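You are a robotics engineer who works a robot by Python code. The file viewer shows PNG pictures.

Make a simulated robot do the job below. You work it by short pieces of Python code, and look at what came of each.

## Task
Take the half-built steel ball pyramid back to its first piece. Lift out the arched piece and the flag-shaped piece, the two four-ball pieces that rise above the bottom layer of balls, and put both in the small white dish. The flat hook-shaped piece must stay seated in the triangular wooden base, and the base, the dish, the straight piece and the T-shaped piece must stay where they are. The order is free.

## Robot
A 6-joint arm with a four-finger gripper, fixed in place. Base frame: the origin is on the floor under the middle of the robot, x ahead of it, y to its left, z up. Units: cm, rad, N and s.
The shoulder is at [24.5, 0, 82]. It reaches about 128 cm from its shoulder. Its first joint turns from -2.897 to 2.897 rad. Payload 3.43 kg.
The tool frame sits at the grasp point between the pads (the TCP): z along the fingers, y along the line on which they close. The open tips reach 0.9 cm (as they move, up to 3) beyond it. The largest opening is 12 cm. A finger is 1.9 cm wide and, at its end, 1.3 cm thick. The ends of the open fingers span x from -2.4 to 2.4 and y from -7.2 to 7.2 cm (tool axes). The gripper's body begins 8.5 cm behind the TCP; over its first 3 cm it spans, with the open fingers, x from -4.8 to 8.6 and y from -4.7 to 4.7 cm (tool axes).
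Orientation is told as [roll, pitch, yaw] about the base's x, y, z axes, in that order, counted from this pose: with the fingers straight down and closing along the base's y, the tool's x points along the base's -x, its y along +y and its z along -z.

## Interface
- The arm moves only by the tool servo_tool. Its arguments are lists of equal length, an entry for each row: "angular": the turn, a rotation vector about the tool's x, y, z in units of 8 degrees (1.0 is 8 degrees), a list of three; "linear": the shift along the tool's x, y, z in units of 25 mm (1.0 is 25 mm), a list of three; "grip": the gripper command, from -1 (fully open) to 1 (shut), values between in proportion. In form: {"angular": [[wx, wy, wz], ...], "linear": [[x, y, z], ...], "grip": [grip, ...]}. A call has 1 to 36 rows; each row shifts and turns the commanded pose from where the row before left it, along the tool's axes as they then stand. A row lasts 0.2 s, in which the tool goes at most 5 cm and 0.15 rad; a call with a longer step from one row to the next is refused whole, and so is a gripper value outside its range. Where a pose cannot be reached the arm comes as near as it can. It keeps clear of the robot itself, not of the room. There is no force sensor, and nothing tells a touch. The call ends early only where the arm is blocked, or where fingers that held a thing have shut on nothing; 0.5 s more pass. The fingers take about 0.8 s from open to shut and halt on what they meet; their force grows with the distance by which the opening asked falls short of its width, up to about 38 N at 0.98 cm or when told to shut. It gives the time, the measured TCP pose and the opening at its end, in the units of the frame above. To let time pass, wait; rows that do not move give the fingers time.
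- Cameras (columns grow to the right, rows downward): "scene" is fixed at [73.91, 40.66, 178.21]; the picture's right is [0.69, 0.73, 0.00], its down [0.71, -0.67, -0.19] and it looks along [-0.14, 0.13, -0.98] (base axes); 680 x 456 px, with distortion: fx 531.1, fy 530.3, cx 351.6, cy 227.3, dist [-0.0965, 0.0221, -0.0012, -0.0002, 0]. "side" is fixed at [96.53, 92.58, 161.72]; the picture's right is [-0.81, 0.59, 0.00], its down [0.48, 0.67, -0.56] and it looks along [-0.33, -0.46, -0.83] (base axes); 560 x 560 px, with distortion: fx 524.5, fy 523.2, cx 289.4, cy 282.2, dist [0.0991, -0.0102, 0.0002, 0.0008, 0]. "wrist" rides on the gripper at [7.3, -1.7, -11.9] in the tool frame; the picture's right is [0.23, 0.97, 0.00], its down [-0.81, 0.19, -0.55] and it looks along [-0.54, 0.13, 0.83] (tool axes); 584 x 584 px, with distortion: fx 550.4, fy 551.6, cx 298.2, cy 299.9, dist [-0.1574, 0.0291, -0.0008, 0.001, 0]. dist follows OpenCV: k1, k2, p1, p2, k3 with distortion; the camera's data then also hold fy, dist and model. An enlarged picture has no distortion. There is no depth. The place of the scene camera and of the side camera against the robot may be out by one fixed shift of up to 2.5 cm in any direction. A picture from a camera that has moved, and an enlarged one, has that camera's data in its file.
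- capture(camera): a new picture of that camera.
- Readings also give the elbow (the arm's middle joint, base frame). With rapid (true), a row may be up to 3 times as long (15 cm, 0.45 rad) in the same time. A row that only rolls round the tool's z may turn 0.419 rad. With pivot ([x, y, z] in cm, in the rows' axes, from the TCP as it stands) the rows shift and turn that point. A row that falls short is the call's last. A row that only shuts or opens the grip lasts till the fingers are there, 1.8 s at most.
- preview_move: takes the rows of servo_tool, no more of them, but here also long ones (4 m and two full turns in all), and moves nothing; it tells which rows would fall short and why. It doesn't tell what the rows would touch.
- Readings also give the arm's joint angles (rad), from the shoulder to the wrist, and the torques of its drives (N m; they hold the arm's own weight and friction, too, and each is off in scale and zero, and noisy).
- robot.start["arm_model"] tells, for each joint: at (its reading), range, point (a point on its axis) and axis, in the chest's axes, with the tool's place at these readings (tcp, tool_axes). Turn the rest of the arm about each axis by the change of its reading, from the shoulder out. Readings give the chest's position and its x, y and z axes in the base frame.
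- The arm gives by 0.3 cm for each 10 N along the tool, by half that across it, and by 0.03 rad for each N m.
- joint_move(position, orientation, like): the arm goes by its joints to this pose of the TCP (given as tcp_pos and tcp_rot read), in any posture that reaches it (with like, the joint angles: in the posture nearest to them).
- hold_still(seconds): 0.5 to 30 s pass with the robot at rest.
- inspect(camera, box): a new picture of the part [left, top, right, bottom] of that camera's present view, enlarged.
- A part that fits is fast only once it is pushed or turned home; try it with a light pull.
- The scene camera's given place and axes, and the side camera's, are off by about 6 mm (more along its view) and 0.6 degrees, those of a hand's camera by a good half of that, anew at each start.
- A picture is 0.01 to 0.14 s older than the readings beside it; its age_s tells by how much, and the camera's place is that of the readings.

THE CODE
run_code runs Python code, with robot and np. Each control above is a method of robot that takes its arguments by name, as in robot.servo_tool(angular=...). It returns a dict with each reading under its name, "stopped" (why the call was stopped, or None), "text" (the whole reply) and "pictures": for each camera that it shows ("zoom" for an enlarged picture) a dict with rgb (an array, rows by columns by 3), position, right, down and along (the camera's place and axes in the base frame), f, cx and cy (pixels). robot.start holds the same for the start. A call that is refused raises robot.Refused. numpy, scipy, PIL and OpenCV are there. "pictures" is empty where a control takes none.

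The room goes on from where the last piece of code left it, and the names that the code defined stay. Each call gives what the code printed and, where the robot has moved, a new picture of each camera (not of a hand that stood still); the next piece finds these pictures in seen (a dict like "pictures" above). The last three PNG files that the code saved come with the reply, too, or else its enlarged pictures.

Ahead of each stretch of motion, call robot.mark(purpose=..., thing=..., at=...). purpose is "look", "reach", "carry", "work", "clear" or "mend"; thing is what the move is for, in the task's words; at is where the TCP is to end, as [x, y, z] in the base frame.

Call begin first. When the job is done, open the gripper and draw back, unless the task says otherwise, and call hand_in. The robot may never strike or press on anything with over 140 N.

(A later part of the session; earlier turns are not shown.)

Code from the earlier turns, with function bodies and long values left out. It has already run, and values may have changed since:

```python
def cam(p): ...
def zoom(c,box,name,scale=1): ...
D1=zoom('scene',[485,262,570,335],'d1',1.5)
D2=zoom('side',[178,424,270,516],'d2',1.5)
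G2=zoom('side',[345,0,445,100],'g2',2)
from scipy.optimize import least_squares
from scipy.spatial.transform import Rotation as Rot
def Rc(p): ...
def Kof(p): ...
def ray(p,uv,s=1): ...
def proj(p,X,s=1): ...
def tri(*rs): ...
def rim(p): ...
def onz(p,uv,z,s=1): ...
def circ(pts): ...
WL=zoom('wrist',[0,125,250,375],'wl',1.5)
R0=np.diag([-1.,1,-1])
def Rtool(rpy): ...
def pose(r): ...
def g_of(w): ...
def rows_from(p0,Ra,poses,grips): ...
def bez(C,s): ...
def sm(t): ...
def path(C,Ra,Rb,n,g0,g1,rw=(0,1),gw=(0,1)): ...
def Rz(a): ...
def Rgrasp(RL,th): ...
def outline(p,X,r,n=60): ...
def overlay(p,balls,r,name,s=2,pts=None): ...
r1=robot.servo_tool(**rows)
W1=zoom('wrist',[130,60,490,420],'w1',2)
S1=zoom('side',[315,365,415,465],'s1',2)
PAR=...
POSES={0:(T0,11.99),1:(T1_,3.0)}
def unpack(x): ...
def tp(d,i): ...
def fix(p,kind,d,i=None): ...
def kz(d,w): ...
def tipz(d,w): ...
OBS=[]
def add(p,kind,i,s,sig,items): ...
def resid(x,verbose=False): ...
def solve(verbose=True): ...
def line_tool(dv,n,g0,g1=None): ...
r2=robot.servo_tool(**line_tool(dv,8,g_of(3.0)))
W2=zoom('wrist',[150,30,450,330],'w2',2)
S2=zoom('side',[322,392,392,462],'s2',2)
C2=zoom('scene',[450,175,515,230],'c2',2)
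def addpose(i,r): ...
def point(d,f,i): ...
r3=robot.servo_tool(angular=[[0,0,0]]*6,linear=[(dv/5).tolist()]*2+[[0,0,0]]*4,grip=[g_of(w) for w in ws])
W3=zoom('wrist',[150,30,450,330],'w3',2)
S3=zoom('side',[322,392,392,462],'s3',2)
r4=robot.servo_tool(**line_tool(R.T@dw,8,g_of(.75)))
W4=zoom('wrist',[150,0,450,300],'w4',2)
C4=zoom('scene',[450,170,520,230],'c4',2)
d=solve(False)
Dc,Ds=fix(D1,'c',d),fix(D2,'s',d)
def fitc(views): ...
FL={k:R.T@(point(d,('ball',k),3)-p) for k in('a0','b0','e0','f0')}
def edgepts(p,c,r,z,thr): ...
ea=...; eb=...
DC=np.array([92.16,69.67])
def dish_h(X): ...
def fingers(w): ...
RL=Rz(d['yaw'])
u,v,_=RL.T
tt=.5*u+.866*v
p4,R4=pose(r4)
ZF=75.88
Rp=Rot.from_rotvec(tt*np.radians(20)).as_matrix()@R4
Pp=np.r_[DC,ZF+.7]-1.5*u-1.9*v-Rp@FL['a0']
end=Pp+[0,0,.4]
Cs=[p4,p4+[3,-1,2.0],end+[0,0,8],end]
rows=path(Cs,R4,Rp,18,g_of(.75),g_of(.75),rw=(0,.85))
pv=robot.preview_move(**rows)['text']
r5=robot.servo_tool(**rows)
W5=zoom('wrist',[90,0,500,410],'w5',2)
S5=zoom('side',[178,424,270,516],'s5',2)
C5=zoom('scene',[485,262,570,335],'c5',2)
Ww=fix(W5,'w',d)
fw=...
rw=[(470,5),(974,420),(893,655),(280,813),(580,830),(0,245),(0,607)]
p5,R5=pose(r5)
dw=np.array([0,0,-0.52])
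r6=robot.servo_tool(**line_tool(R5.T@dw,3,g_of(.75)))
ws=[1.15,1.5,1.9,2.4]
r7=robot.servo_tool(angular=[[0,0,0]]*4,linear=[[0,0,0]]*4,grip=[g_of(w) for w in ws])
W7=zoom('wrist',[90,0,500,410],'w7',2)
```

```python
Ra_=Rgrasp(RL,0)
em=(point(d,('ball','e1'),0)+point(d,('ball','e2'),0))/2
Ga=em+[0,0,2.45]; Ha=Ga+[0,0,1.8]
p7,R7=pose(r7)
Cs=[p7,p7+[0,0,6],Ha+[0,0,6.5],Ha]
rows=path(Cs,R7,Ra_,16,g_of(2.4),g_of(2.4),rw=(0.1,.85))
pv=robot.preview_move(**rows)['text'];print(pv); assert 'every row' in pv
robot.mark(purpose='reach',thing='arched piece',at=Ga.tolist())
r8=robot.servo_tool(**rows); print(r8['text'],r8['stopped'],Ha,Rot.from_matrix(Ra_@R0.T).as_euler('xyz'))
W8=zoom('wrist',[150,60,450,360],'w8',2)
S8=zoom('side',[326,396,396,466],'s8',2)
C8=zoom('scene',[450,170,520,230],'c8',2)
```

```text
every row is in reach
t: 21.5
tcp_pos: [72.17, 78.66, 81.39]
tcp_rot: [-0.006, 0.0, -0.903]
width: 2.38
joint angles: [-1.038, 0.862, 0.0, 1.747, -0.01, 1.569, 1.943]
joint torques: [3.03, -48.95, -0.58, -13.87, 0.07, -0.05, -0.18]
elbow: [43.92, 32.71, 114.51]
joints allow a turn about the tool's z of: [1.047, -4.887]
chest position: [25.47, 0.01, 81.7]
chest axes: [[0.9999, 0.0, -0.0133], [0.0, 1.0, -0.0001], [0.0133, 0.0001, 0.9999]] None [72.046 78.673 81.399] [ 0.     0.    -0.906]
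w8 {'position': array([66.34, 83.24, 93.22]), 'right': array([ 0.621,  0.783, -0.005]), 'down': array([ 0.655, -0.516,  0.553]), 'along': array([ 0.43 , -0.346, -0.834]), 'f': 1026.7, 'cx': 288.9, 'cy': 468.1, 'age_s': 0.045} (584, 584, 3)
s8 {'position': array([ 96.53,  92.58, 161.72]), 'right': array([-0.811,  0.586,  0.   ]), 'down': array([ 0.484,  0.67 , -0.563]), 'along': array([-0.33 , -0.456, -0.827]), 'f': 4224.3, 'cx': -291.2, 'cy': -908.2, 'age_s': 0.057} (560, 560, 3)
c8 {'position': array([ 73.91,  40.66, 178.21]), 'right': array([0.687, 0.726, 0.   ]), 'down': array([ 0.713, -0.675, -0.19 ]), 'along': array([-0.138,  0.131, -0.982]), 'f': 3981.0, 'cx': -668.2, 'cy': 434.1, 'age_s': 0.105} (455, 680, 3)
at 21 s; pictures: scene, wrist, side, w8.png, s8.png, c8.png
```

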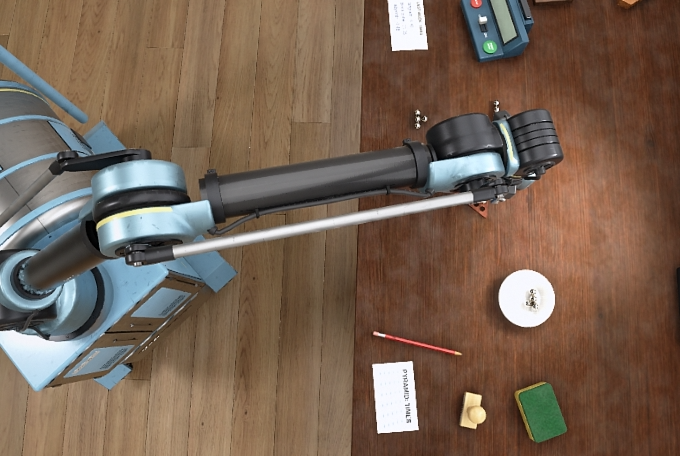

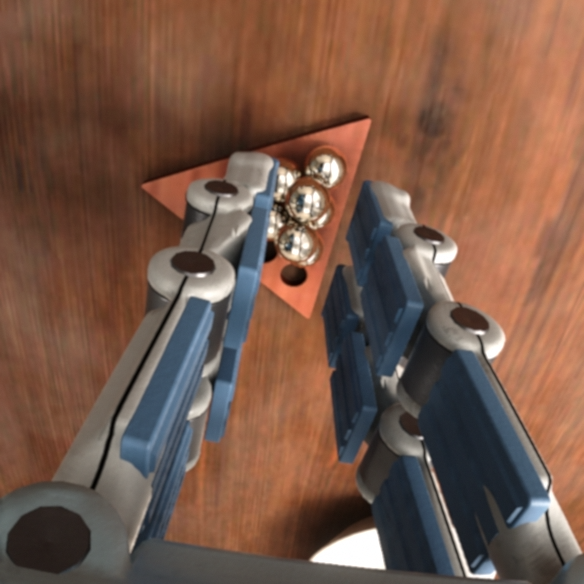

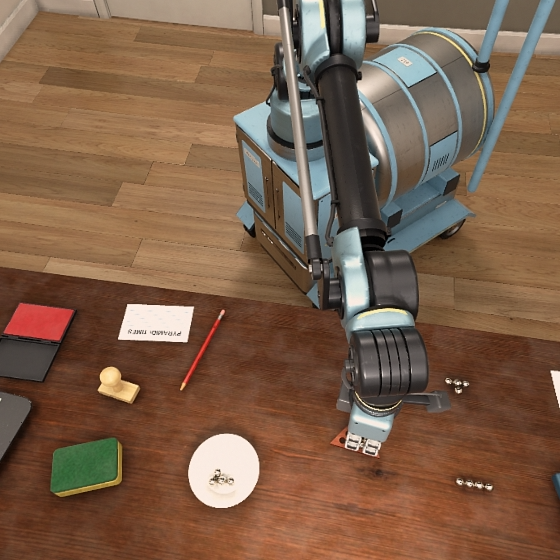

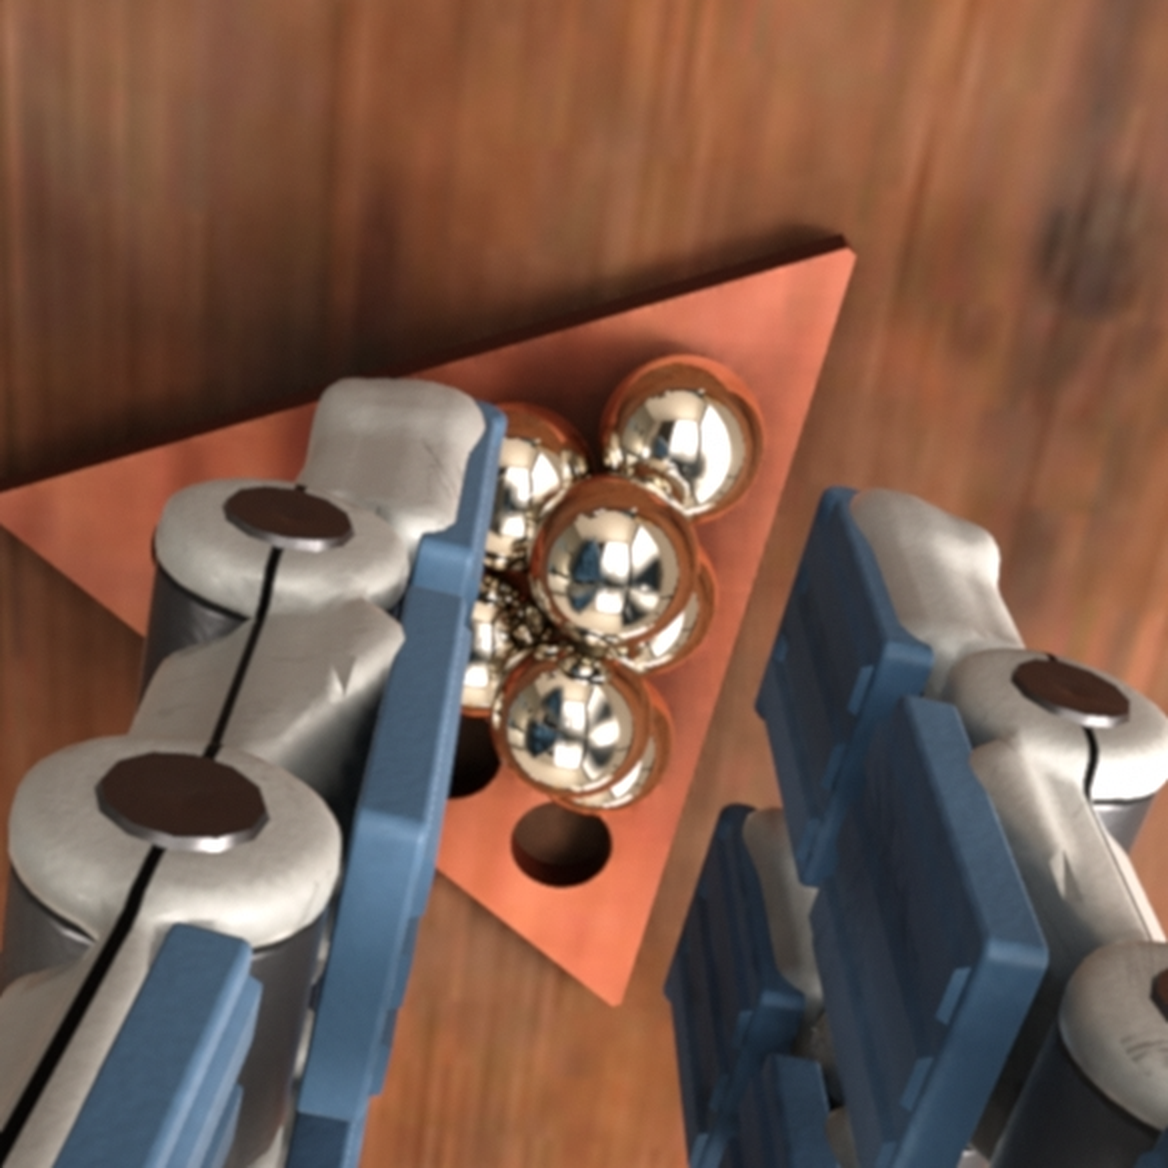

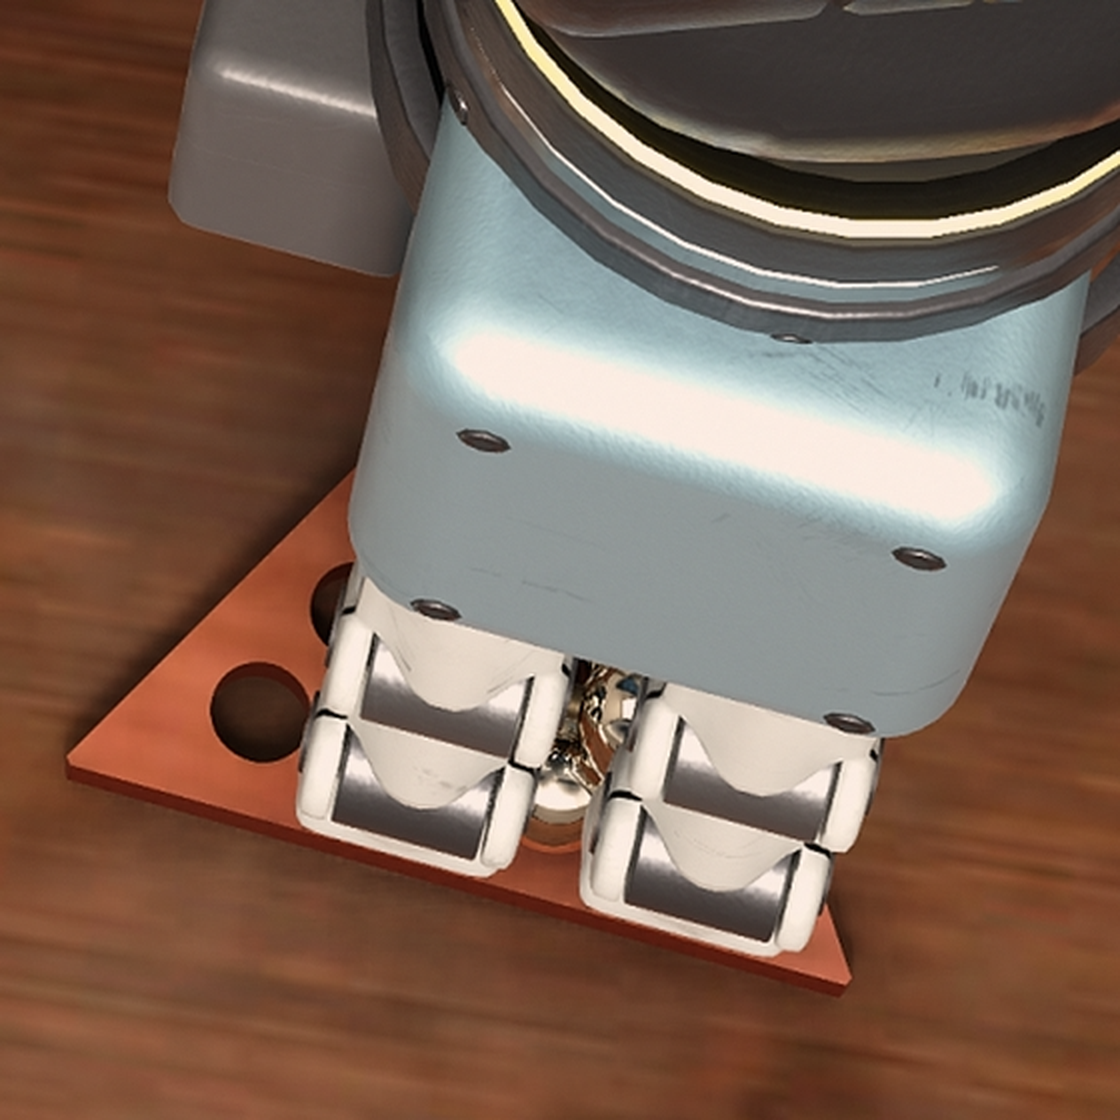

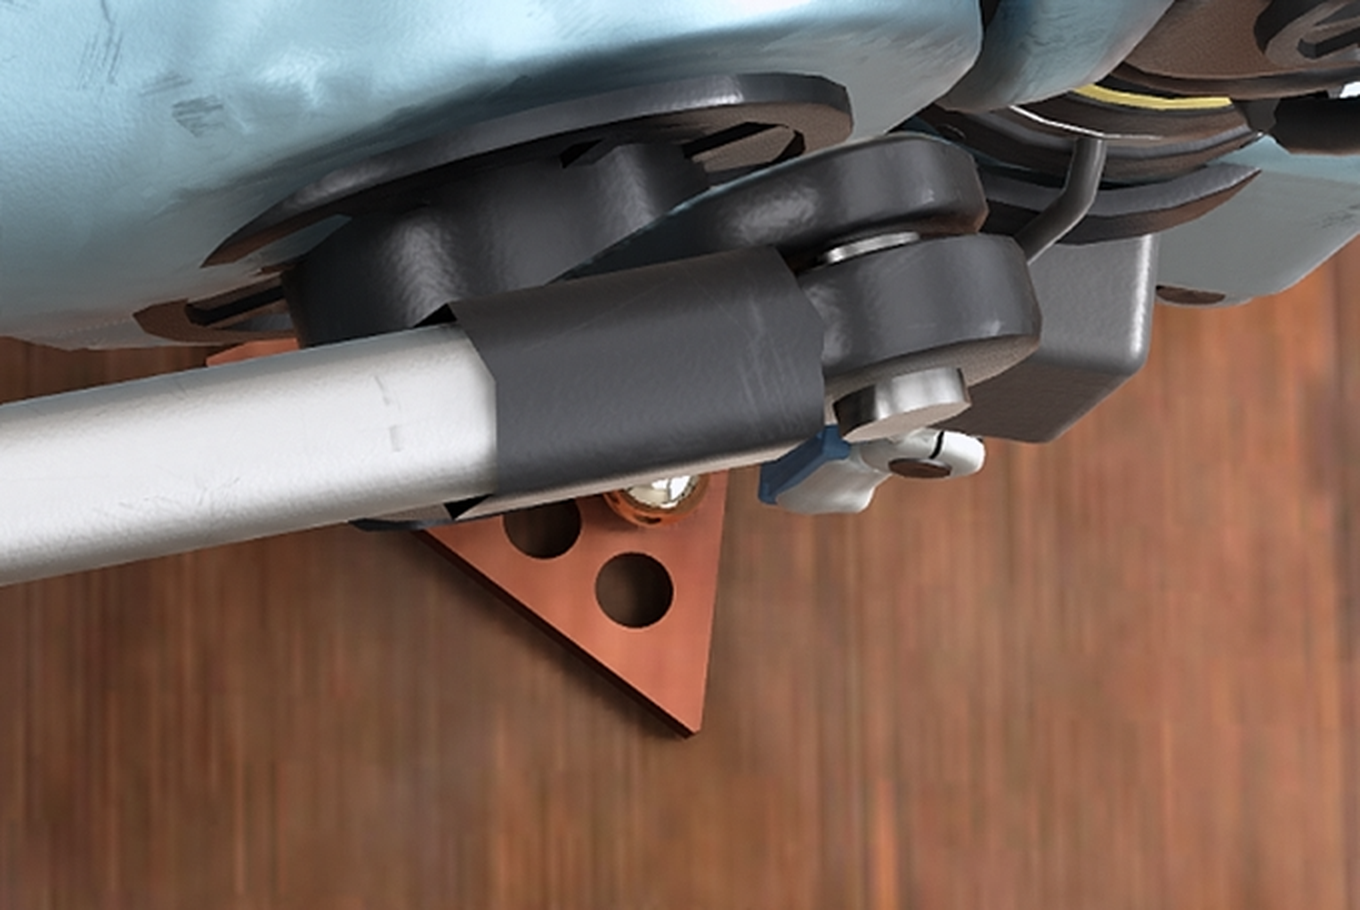

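```python
addpose(8,r8)
WW=[(robot.start,WL),(r1,W1),(r2,W2),(r3,W3),(r4,W4),(r5,W5),(r7,W7),(r8,W8)]
CT=np.mean([pose(r)[1].T@(Wp['position']-pose(r)[0]) for r,Wp in WW],0)
CR=Rot.from_matrix([pose(r)[1].T@Rc(Wp) for r,Wp in WW]).mean().as_matrix(); print(CT)
for i in POSES: PAR['T%d'%i]=([0,0,0],.08)
def fix(p,kind,d,i=None):
    q=dict(p)
    if kind=='w' and i is not None:
        pn,Rn,_=tp(d,i); pos=pn+Rn@CT; R=Rn@CR
    else:
        R=Rc(p); U,_,Vt=np.linalg.svd(R);R=U@Vt; pos=p['position']
    pos=pos+R@d[kind+'t']+(0 if kind=='w' else d['sh']); R=R@Rot.from_rotvec(d[kind+'r']).as_matrix()
    q['position']=pos;q['right'],q['down'],q['along']=R.T; return q
point0=point
PAR['scr']=([1.95,4.2,-10.],.6)
def point(d,f,i):
    if f[0]=='scr':
        p,R,w=tp(d,i); return p+R@(d['scr']*[f[1],1,1])
    return point0(d,f,i)
add(S2,'s',2,2,2,[(('scr',-1),(273,63)),(('scr',1),(668,166))])
add(S3,'s',3,2,2,[(('scr',-1),(270,81)),(('scr',1),(667,186))])
add(S8,'s',8,2,2,[(('scr',-1),(436,608)),(('scr',1),(848,723)),(('hole','a0'),(260,712)),(('cor','a0'),(68,756)),(('cor','a3'),(849,980))])
add(S5,'s',5,2,2,[(('scr',-1),(403,556)),(('scr',1),(718,664))])
add(S1,'s',1,2,2,[(('scr',1),(634,35))])
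add(G2,'s',0,2,2,[(('scr',-1),(711,57))])
add(C2,'c',2,2,3,[(('scr',-1),(942,381))])
add(C4,'c',4,2,3,[(('scr',-1),(999,377))])
add(C5,'c',5,2,2,[(('base',1,-1),(1202,399))])
add(C8,'c',8,2,3,[(('base',1,-1),(1191,296)),(('di',1,-1),(920,467)),(('tip',1,-2),(758,502)),(('hole','a0'),(634,590))])
add(W8,'w',8,2,2,[(('hole','a0'),(561,844)),(('cor','a0'),(617,1004)),(('cor','a3'),(852,252))])
add(W8,'w',8,2,2.5,[(('ball','a3'),(682,438)),(('ball','e2'),(614,561)),(('ball','e1'),(572,720))])
add(W8,'w',8,2,3.5,[(('tip',-1,2),(507,412)),(('tip',1,2),(827,485)),(('tip',1,1),(754,707)),(('tip',1,-1),(724,802)),(('tip',1,-2),(664,992)),(('di',-1,1),(288,515)),(('kn',-1,1),(182,796)),(('di',1,1),(1071,688))])
def solve2():
    x0=np.concatenate([np.array(v,float) for v,_ in PAR.values()])
    so=least_squares(resid,x0,loss='soft_l1',f_scale=2,x_scale='jac'); return so.x,np.linalg.inv(so.jac.T@so.jac)
xs,cov=solve2(); d=unpack(xs); resid(xs,True)
def q(x,i=8):
    d=unpack(x);p,R,w=tp(d,i); e=[R.T@(point(d,('ball',k),i)-p) for k in('e1','e2')]
    return np.r_[e[0],e[1],(e[0][2]+e[1][2])/2-tipz(d,w)-d['z1']]
J=np.array([(q(xs+1e-5*e)-q(xs))/1e-5 for e in np.eye(len(xs))]).T
print(q(xs),np.sqrt(np.diag(J@cov@J.T)))
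print({k:np.round(v,3) for k,v in d.items()})
print(tipz(d,2.38)+d['z1'],tipz(d,1.39)+d['z1'])
Dc8=zoom('scene',[495,270,560,327],'dc8',1.5);Ds8=zoom('side',[184,430,264,510],'ds8',1.5)
```

```text
[  7.248  -1.715 -11.81 ]
c 0 [-0.3  0.6  0.4  0.3 -0.3  1.3  0.8  0.3  1.1 -0.7 -1.2 -1.7 -0.9  0.8 -0.6  0.1 -0.1 -0.9 -0.6 -1.  -0.  -1.  -0.7  0.4]
s 0 [-2.  -0.2  1.2 -0.3  1.6 -0.1  0.1  0.4  1.1  2.8 -0.9 -2.9 -2.  -2.4 -0.4 -0.8  1.6  0.8  1.9 -0.6  0.1  1. ]
w 0 [-0.4 -0.1 -0.2 -2.9  0.7  1.   0.4 -2.5 -6.2 -5.6 -0.9  3.5  1.2 -2.8  0.7  3. ]
w 0 [ 0.9  0.9  0.8 -1.8  0.1  2.7  0.8 -2.1 -1.8 -2.9 -4.4  1.3  1.5  1.4]
c 0 [-0.3 -0.9 -0.1 -0.3  0.9 -0.4  0.3  0.4 -0.3  0.8  0.3  0.2]
s 0 [-0.4  1.  -0.7 -0.6  1.   0.6 -0.6  0.5 -0.8  1.3  0.  -1.7  0.8 -1.3]
w 1 [-2.9 -1.3 -2.1 -1.5  0.4 -0.3 -0.   0.9 -0.4 -3.5 -0.4 -1.9 -1.1  4.8 -1.4 -2.5]
w 1 [ 2.5  2.4 -0.1 -0.3  2.1 -0.4]
c 1 [-0.4  1.1 -0.   0.6  1.3  0.1 -0.5 -0.4 -1.   0.3]
s 1 [-3.8  0.5 -3.5  0.4 -1.8  2.8  1.6  1.2]
w 1 [-0.1  0.7 -0.1  1.   1.3 -0.6  0.7  0.2  0.2  0.4]
w 1 [-0.2 -0.5 -0.1 -0.5 -2.1 -0.   0.7  0.8 -2.3 -0.9  0.1 -1.2 -2.1 -1.7  0.5 -0.3]
w 2 [ 0.2  0.9 -0.7  0.4 -0.9 -0. ]
w 2 [ 0.3  0.2 -1.1  2.7  0.8  2.4  4.1 -1.5 -0.2 -2.6]
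c 2 [ 1.9  0.9  0.7  0.8  1.5  1.8 -0.6 -2.   1.5 -1.9]
s 2 [-5.1 -2.8 -7.1 -8.4 -4.3 -1.6 -1.5 -7.3]
w 3 [-0.3 -0.7 -0.9 -0.5  1.8  0. ]
w 3 [-0.2 -0.9 -1.4  1.5 -0.4  1.   1.7  0. ]
w 4 [ 0.1 -0.9 -0.9 -0.3 -0.2  0.6  0.8  0.5]
w 4 [ 1.9 -1.4 -0.1  1.8 -0.5 -0.5  0.8  0.2 -1.3 -0. ]
s 4 [-0.3 -1.2 -0.  -0.6 -0.2  3.4 -1.4  0.4]
c 4 [ 0.  -1.2 -0.7 -0.4]
s 2 [ 0.1 -0.1 -0.1  0.5]
s 3 [ 1.4  0.9 -0.7 -0.8]
s 8 [-0.7  1.   1.1 -0.8 -0.1 -0.7  0.   3.4 -1.2  0.4]
s 5 [ 0.6 -0.6 -0.3  0.4]
s 1 [1.8 0.2]
s 0 [ 0.3 -0.2]
c 2 [-1.1  1. ]
c 4 [1.  0.6]
c 5 [0.6 0.5]
c 8 [-0.7 -0.7  1.5  1.8  0.7 -0.7  0.8  0.8]
w 8 [ 1.3  0.8  0.4  0.3 -0.4 -1.1]
w 8 [ 0.2  0.3 -0.3  1.1 -0.5 -1.7]
w 8 [ 1.1 -1.8 -1.8 -1.2 -0.2  0.1 -1.1  2.  -0.5 -2.1  2.3  1.1  0.5  1.7  2.8  2.2]
[-0.698 -0.012  4.329  0.799 -0.006  4.331  1.42 ] [0.017 0.012 0.055 0.017 0.012 0.056 0.039]
{'wt': array([-0.115, -0.244,  0.06 ]), 'wr': array([ 0.001,  0.   , -0.002]), 'ct': array([ 0.106, -0.064, -0.129]), 'cr': array([-0.001, -0.008, -0.003]), 'st': array([0.04 , 0.125, 0.154]), 'sr': array([ 0.001, -0.006,  0.003]), 'sh': array([ 0.2  ,  1.386, -0.526]), 'O': array([74.294, 76.624, 75.823]), 'yaw': np.float64(2.235), 'pit': np.float64(1.497), 'pz': np.float64(-0.457), 'cd': np.float64(4.626), 'df': array([-0.114, -0.097, -0.012]), 'xo': np.float64(2.353), 'xi': np.float64(0.453), 'zt': np.float64(0.896), 'pl': np.float64(2.612), 'py': np.float64(0.023), 'L': np.float64(5.346), 'yb': np.float64(3.102), 'zb': np.float64(-8.845), 'dk': np.float64(1.313), 'dd': np.float64(1.251), 'lm': np.float64(3.388), 'xc': np.float64(2.487), 'T0': array([-0.039, -0.028,  0.   ]), 'T1': array([ 0.009, -0.022,  0.041]), 'Q0': array([ 0.001, -0.002, -0.002]), 'Q1': array([-0.001,  0.001, -0.   ]), 'T2': array([0.087, 0.05 , 0.022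]), 'Q2': array([-0.001, -0.001,  0.001]), 'ti0': np.float64(-0.008), 'ti1': np.float64(-0.008), 'tpy': np.float64(0.104), 'tpx': np.float64(-0.003), 'rnd': np.float64(-0.0), 'cz': np.float64(0.419), 'z1': np.float64(-0.005), 'T3': array([ 0.011, -0.02 , -0.011]), 'Q3': array([0.002, 0.001, 0.001]), 'T4': array([-0.022, -0.017, -0.008]), 'Q4': array([ 0.002,  0.   , -0.   ]), 'T5': array([-0.037,  0.003, -0.027]), 'Q5': array([-0., -0.,  0.]), 'T8': array([-0.002,  0.031, -0.015]), 'Q8': array([0.001, 0.   , 0.   ]), 'scr': array([ 1.751,  4.309, -9.757])}
2.910463073907865 2.831007581365674
dc8 {'position': array([ 73.91,  40.66, 178.21]), 'right': array([0.687, 0.726, 0.   ]), 'down': array([ 0.713, -0.675, -0.19 ]), 'along': array([-0.138,  0.131, -0.982]), 'f': 4119.3, 'cx': -1044.4, 'cy': -335.1, 'age_s': 0.105} (455, 680, 3)
ds8 {'position': array([ 96.53,  92.58, 161.72]), 'right': array([-0.811,  0.586,  0.   ]), 'down': array([ 0.484,  0.67 , -0.563]), 'along': array([-0.33 , -0.456, -0.827]), 'f': 3705.4, 'cx': 736.7, 'cy': -1030.0, 'age_s': 0.057} (560, 560, 3)
at 21 s; pictures: dc8.png, ds8.png
```

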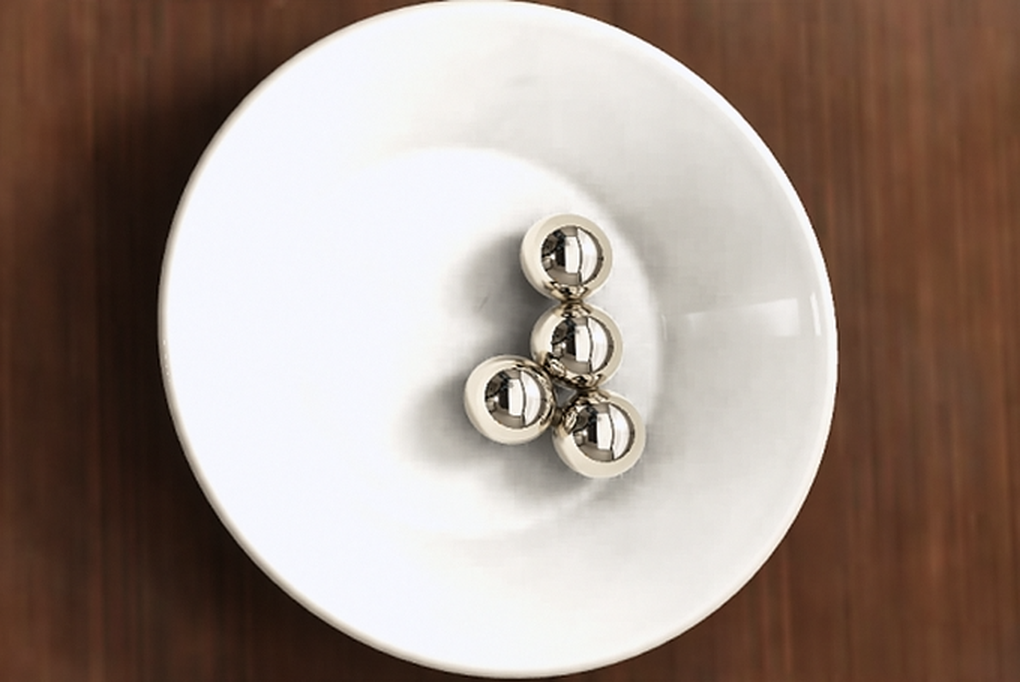

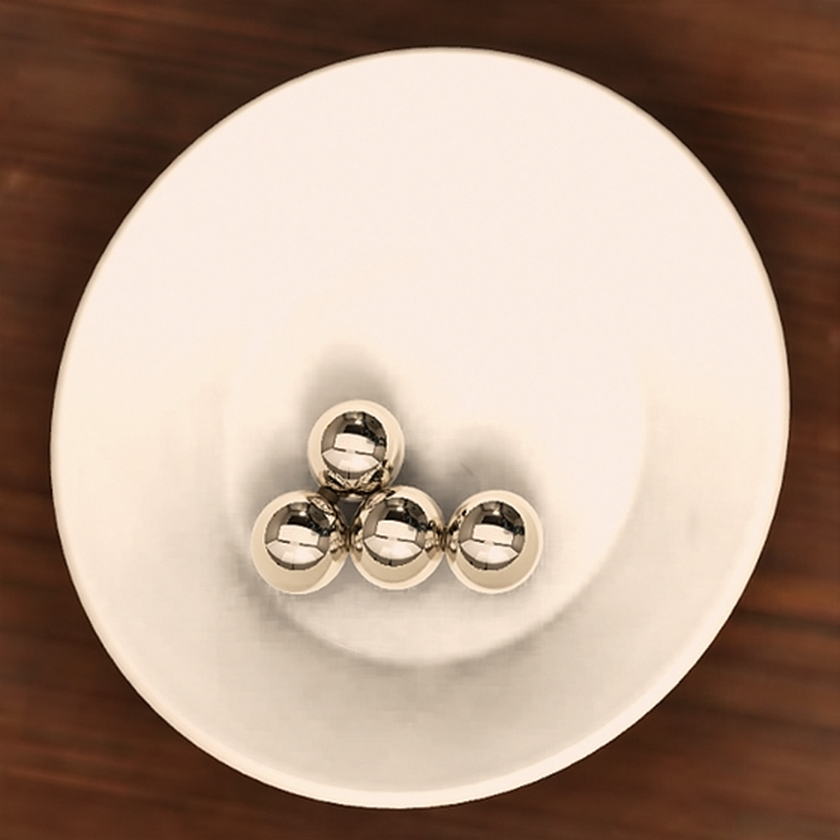

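```python
p8,R8=pose(r8); dv=np.array([0.05,-0.01,1.83])
robot.mark(purpose='reach',thing='arched piece',at=(p8+R8@dv).tolist())
r9=robot.servo_tool(**line_tool(dv,5,g_of(2.4))); print(r9['text'],r9['stopped'],p8+R8@dv)
W9=zoom('wrist',[150,60,450,360],'w9',2)
S9=zoom('side',[326,396,396,466],'s9',2)
C9=zoom('scene',[450,170,520,230],'c9',2)
```

```text
t: 22.8
tcp_pos: [72.17, 78.78, 79.54]
tcp_rot: [-0.006, -0.002, -0.903]
width: 2.38
joint angles: [-1.04, 0.874, 0.0, 1.778, -0.01, 1.571, 1.943]
joint torques: [1.92, -45.92, -0.41, -12.55, 0.18, -0.41, -0.18]
elbow: [43.97, 32.73, 113.72]
joints allow a turn about the tool's z of: [1.047, -4.887]
chest position: [25.46, -0.01, 81.71]
chest axes: [[0.9999, 0.0, -0.0132], [0.0, 1.0, 0.0], [0.0132, 0.0, 0.9999]] None [72.123 78.686 79.56 ]
w9 {'position': array([66.29, 83.4 , 91.29]), 'right': array([ 0.622,  0.783, -0.007]), 'down': array([ 0.656, -0.516,  0.551]), 'along': array([ 0.428, -0.347, -0.834]), 'f': 1026.7, 'cx': 288.9, 'cy': 468.1, 'age_s': 0.033} (584, 584, 3)
s9 {'position': array([ 96.53,  92.58, 161.72]), 'right': array([-0.811,  0.586,  0.   ]), 'down': array([ 0.484,  0.67 , -0.563]), 'along': array([-0.33 , -0.456, -0.827]), 'f': 4224.3, 'cx': -291.2, 'cy': -908.2, 'age_s': 0.079} (560, 560, 3)
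c9 {'position': array([ 73.91,  40.66, 178.21]), 'right': array([0.687, 0.726, 0.   ]), 'down': array([ 0.713, -0.675, -0.19 ]), 'along': array([-0.138,  0.131, -0.982]), 'f': 3981.0, 'cx': -668.2, 'cy': 434.1, 'age_s': 0.06} (455, 680, 3)
at 23 s; pictures: scene, wrist, side, w9.png, s9.png, c9.png
```

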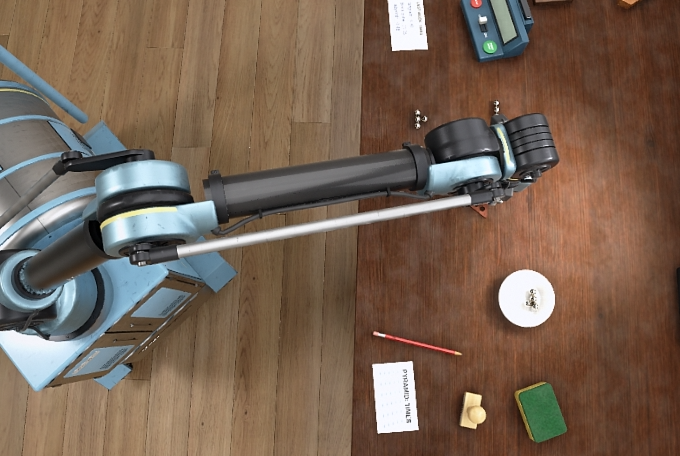

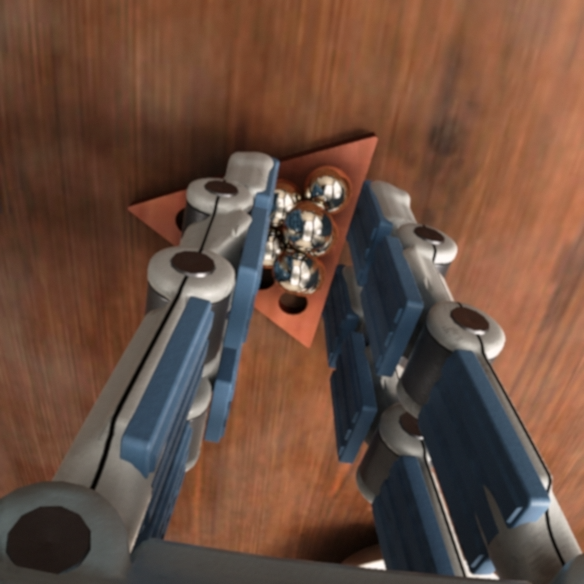

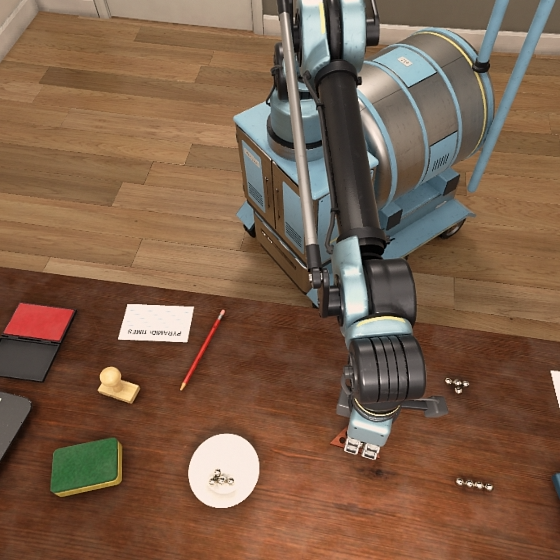

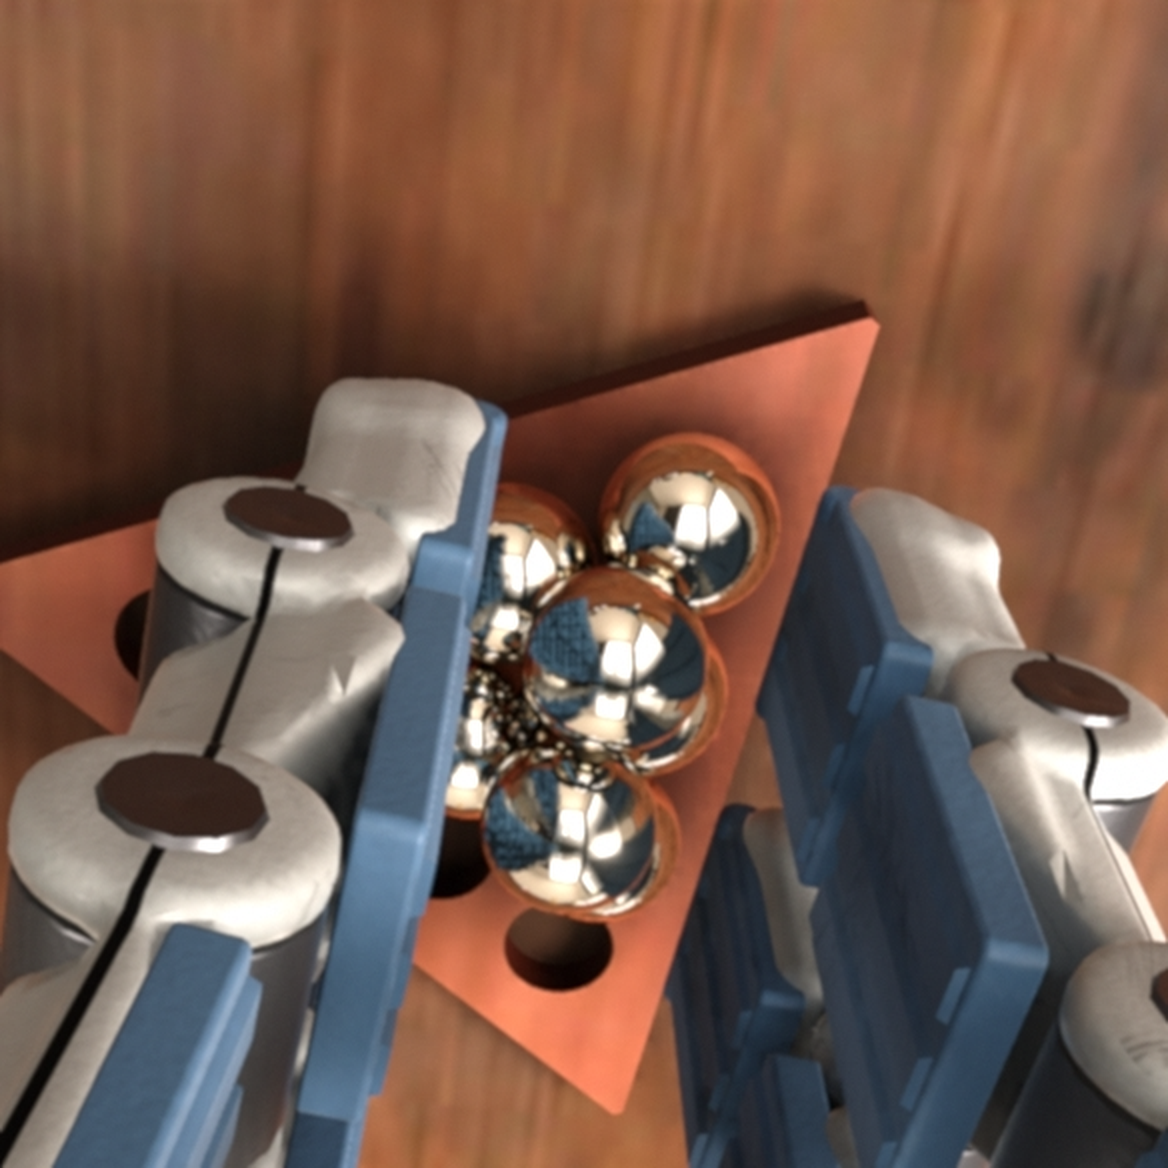

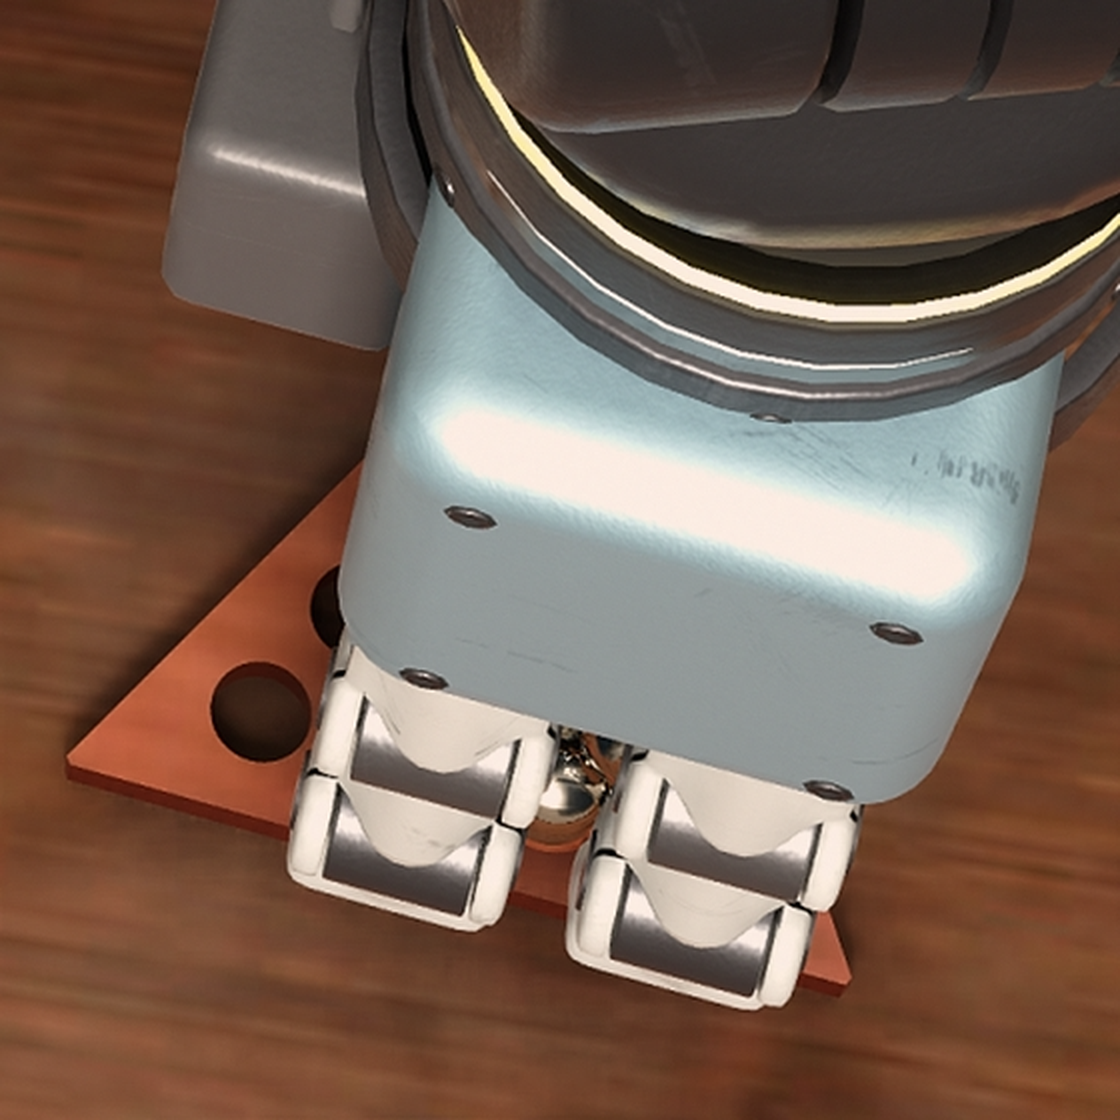

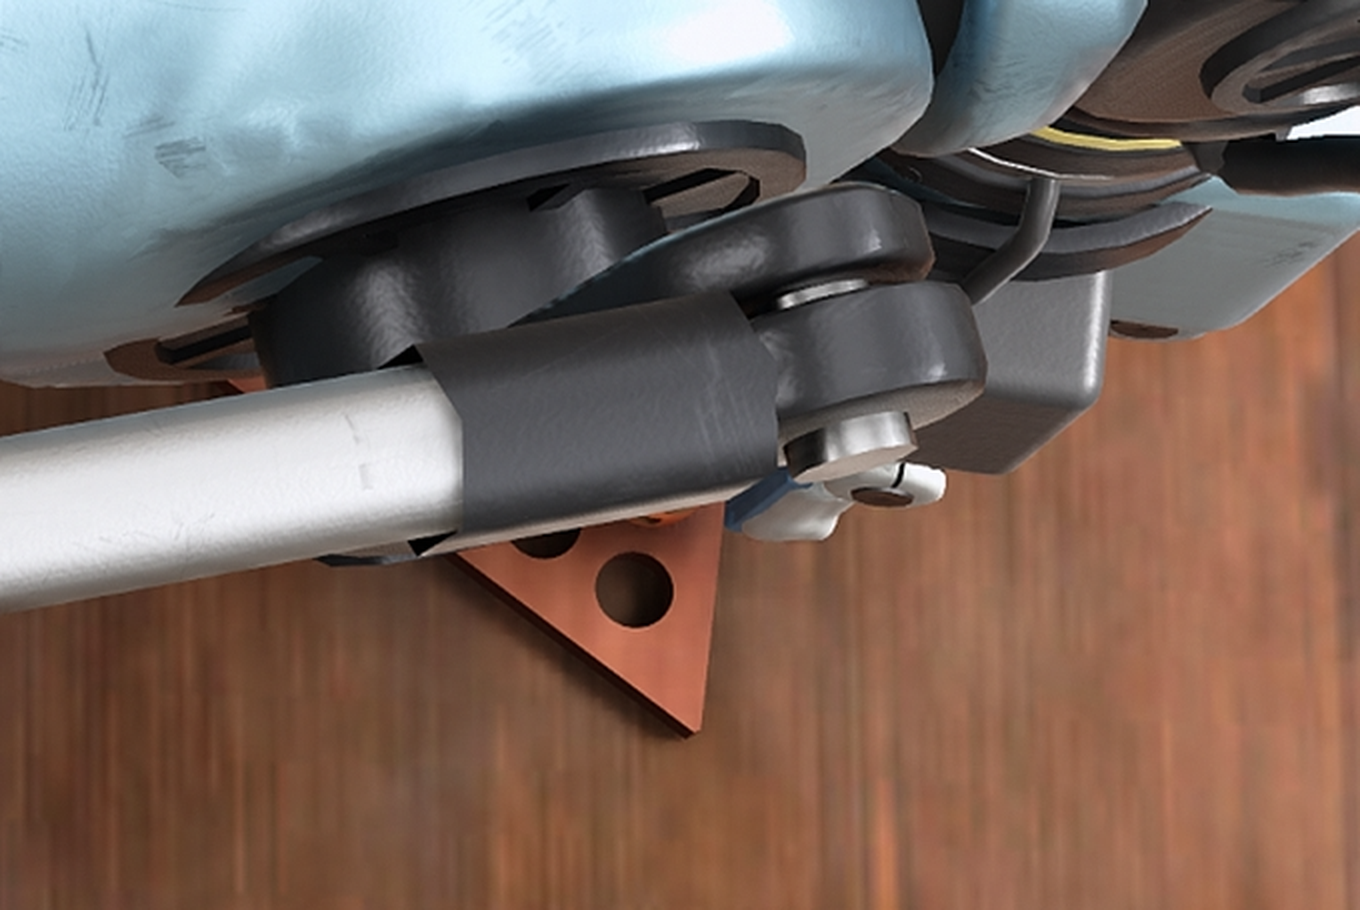

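```python
addpose(9,r9)
add(S9,'s',9,2,2,[(('scr',-1),(423,679)),(('scr',1),(828,791))])
add(C9,'c',9,2,3,[(('base',1,-1),(1144,329)),(('di',1,-1),(881,496)),(('tip',1,-2),(724,529))])
add(W9,'w',9,2,2,[(('hole','a0'),(558.5,947)),(('cor','a0'),(617,1113)),(('cor','a3'),(876,321))])
add(W9,'w',9,2,2.5,[(('ball','a3'),(690,523)),(('ball','e2'),(617,658)),(('ball','e1'),(570,830))])
xs,cov=solve2(); d=unpack(xs); print(q(xs,9), np.round(resid(xs)[:sum(2*len(o[5]) for o in OBS)][-22:],1))
DB={}
for k,ua,ub in[('a0',(599,433),(299,542)),('e0',(577,346),(398,537)),('f0',(567,258),(495,541)),('b0',(509,400),(356,451))]:
    DB[k],e=tri(ray(fix(Dc8,'c',d),ua,1.5),ray(fix(Ds8,'s',d),ub,1.5));print(k,DB[k],e)
Dc,Ds=fix(D1,'c',d),fix(D2,'s',d)
print(fitc([(Dc,ea,1),(Ds,eb,1)]),fitc([(Dc,rim(D1),1),(Ds,rim(D2),1)]),fitc([(fix(Dc8,'c',d),rim(Dc8),1),(fix(Ds8,'s',d),rim(Ds8),1)]))
```

```text
[-0.744 -0.013  2.548  0.754 -0.005  2.548 -0.37 ] [ 0.2  0.2  0.3 -0.1 -0.1  0.3  0.7  0.8  0.   0.2  0.4  0.4  0.6  0.1 -0.1 -0.3  0.1 -0.2 -0.6  1.5 -0.3 -1.2]
a0 [94.701 70.026 76.422] [0.006, 0.006]
e0 [93.495 70.804 76.389] [0.007, 0.007]
f0 [92.384 71.707 76.474] [0.018, 0.018]
b0 [93.348 69.377 76.34 ] [0.004, 0.004]
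(array([92.295, 69.702, 75.703,  3.183]), np.float64(0.031189779434069642)) (array([92.328, 69.729, 77.303,  5.415]), np.float64(0.04941189062955065)) (array([92.338, 69.763, 77.311,  5.415]), np.float64(0.046732515702326616))
at 23 s; pictures: none, as the robot has not moved
```

```python
p9,R9=pose(r9)
robot.mark(purpose='reach',thing='arched piece',at=(p9-[0,0,.08]).tolist())
ws=[2.0,1.6,1.2,0.8,0.8]
r10=robot.servo_tool(angular=[[0,0,0]]*5,linear=[[0,0,.04/2.5]]*2+[[0,0,0]]*3,grip=[g_of(w) for w in ws]); print(r10['text'],r10['stopped'])
W10=zoom('wrist',[150,60,450,360],'w10',2)
S10=zoom('side',[326,396,396,466],'s10',2)
```

```text
t: 24.6
tcp_pos: [72.16, 78.65, 79.6]
tcp_rot: [0.0, 0.004, -0.901]
width: 1.44
joint angles: [-1.038, 0.871, 0.0, 1.784, -0.009, 1.564, 1.941]
joint torques: [3.78, -47.72, -0.55, -12.75, -0.12, 0.03, -0.16]
elbow: [43.9, 32.74, 114.23]
joints allow a turn about the tool's z of: [1.047, -4.887]
chest position: [25.47, -0.0, 81.71]
chest axes: [[0.9999, 0.0, -0.0133], [0.0, 1.0, -0.0001], [0.0133, 0.0001, 0.9999]] None
w10 {'position': array([66.38, 83.27, 91.37]), 'right': array([ 0.62 ,  0.784, -0.002]), 'down': array([ 0.656, -0.517,  0.55 ]), 'along': array([ 0.43 , -0.342, -0.835]), 'f': 1026.7, 'cx': 288.9, 'cy': 468.1, 'age_s': 0.04} (584, 584, 3)
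s10 {'position': array([ 96.53,  92.58, 161.72]), 'right': array([-0.811,  0.586,  0.   ]), 'down': array([ 0.484,  0.67 , -0.563]), 'along': array([-0.33 , -0.456, -0.827]), 'f': 4224.3, 'cx': -291.2, 'cy': -908.2, 'age_s': 0.086} (560, 560, 3)
at 25 s; pictures: scene, wrist, side, w10.png, s10.png
```

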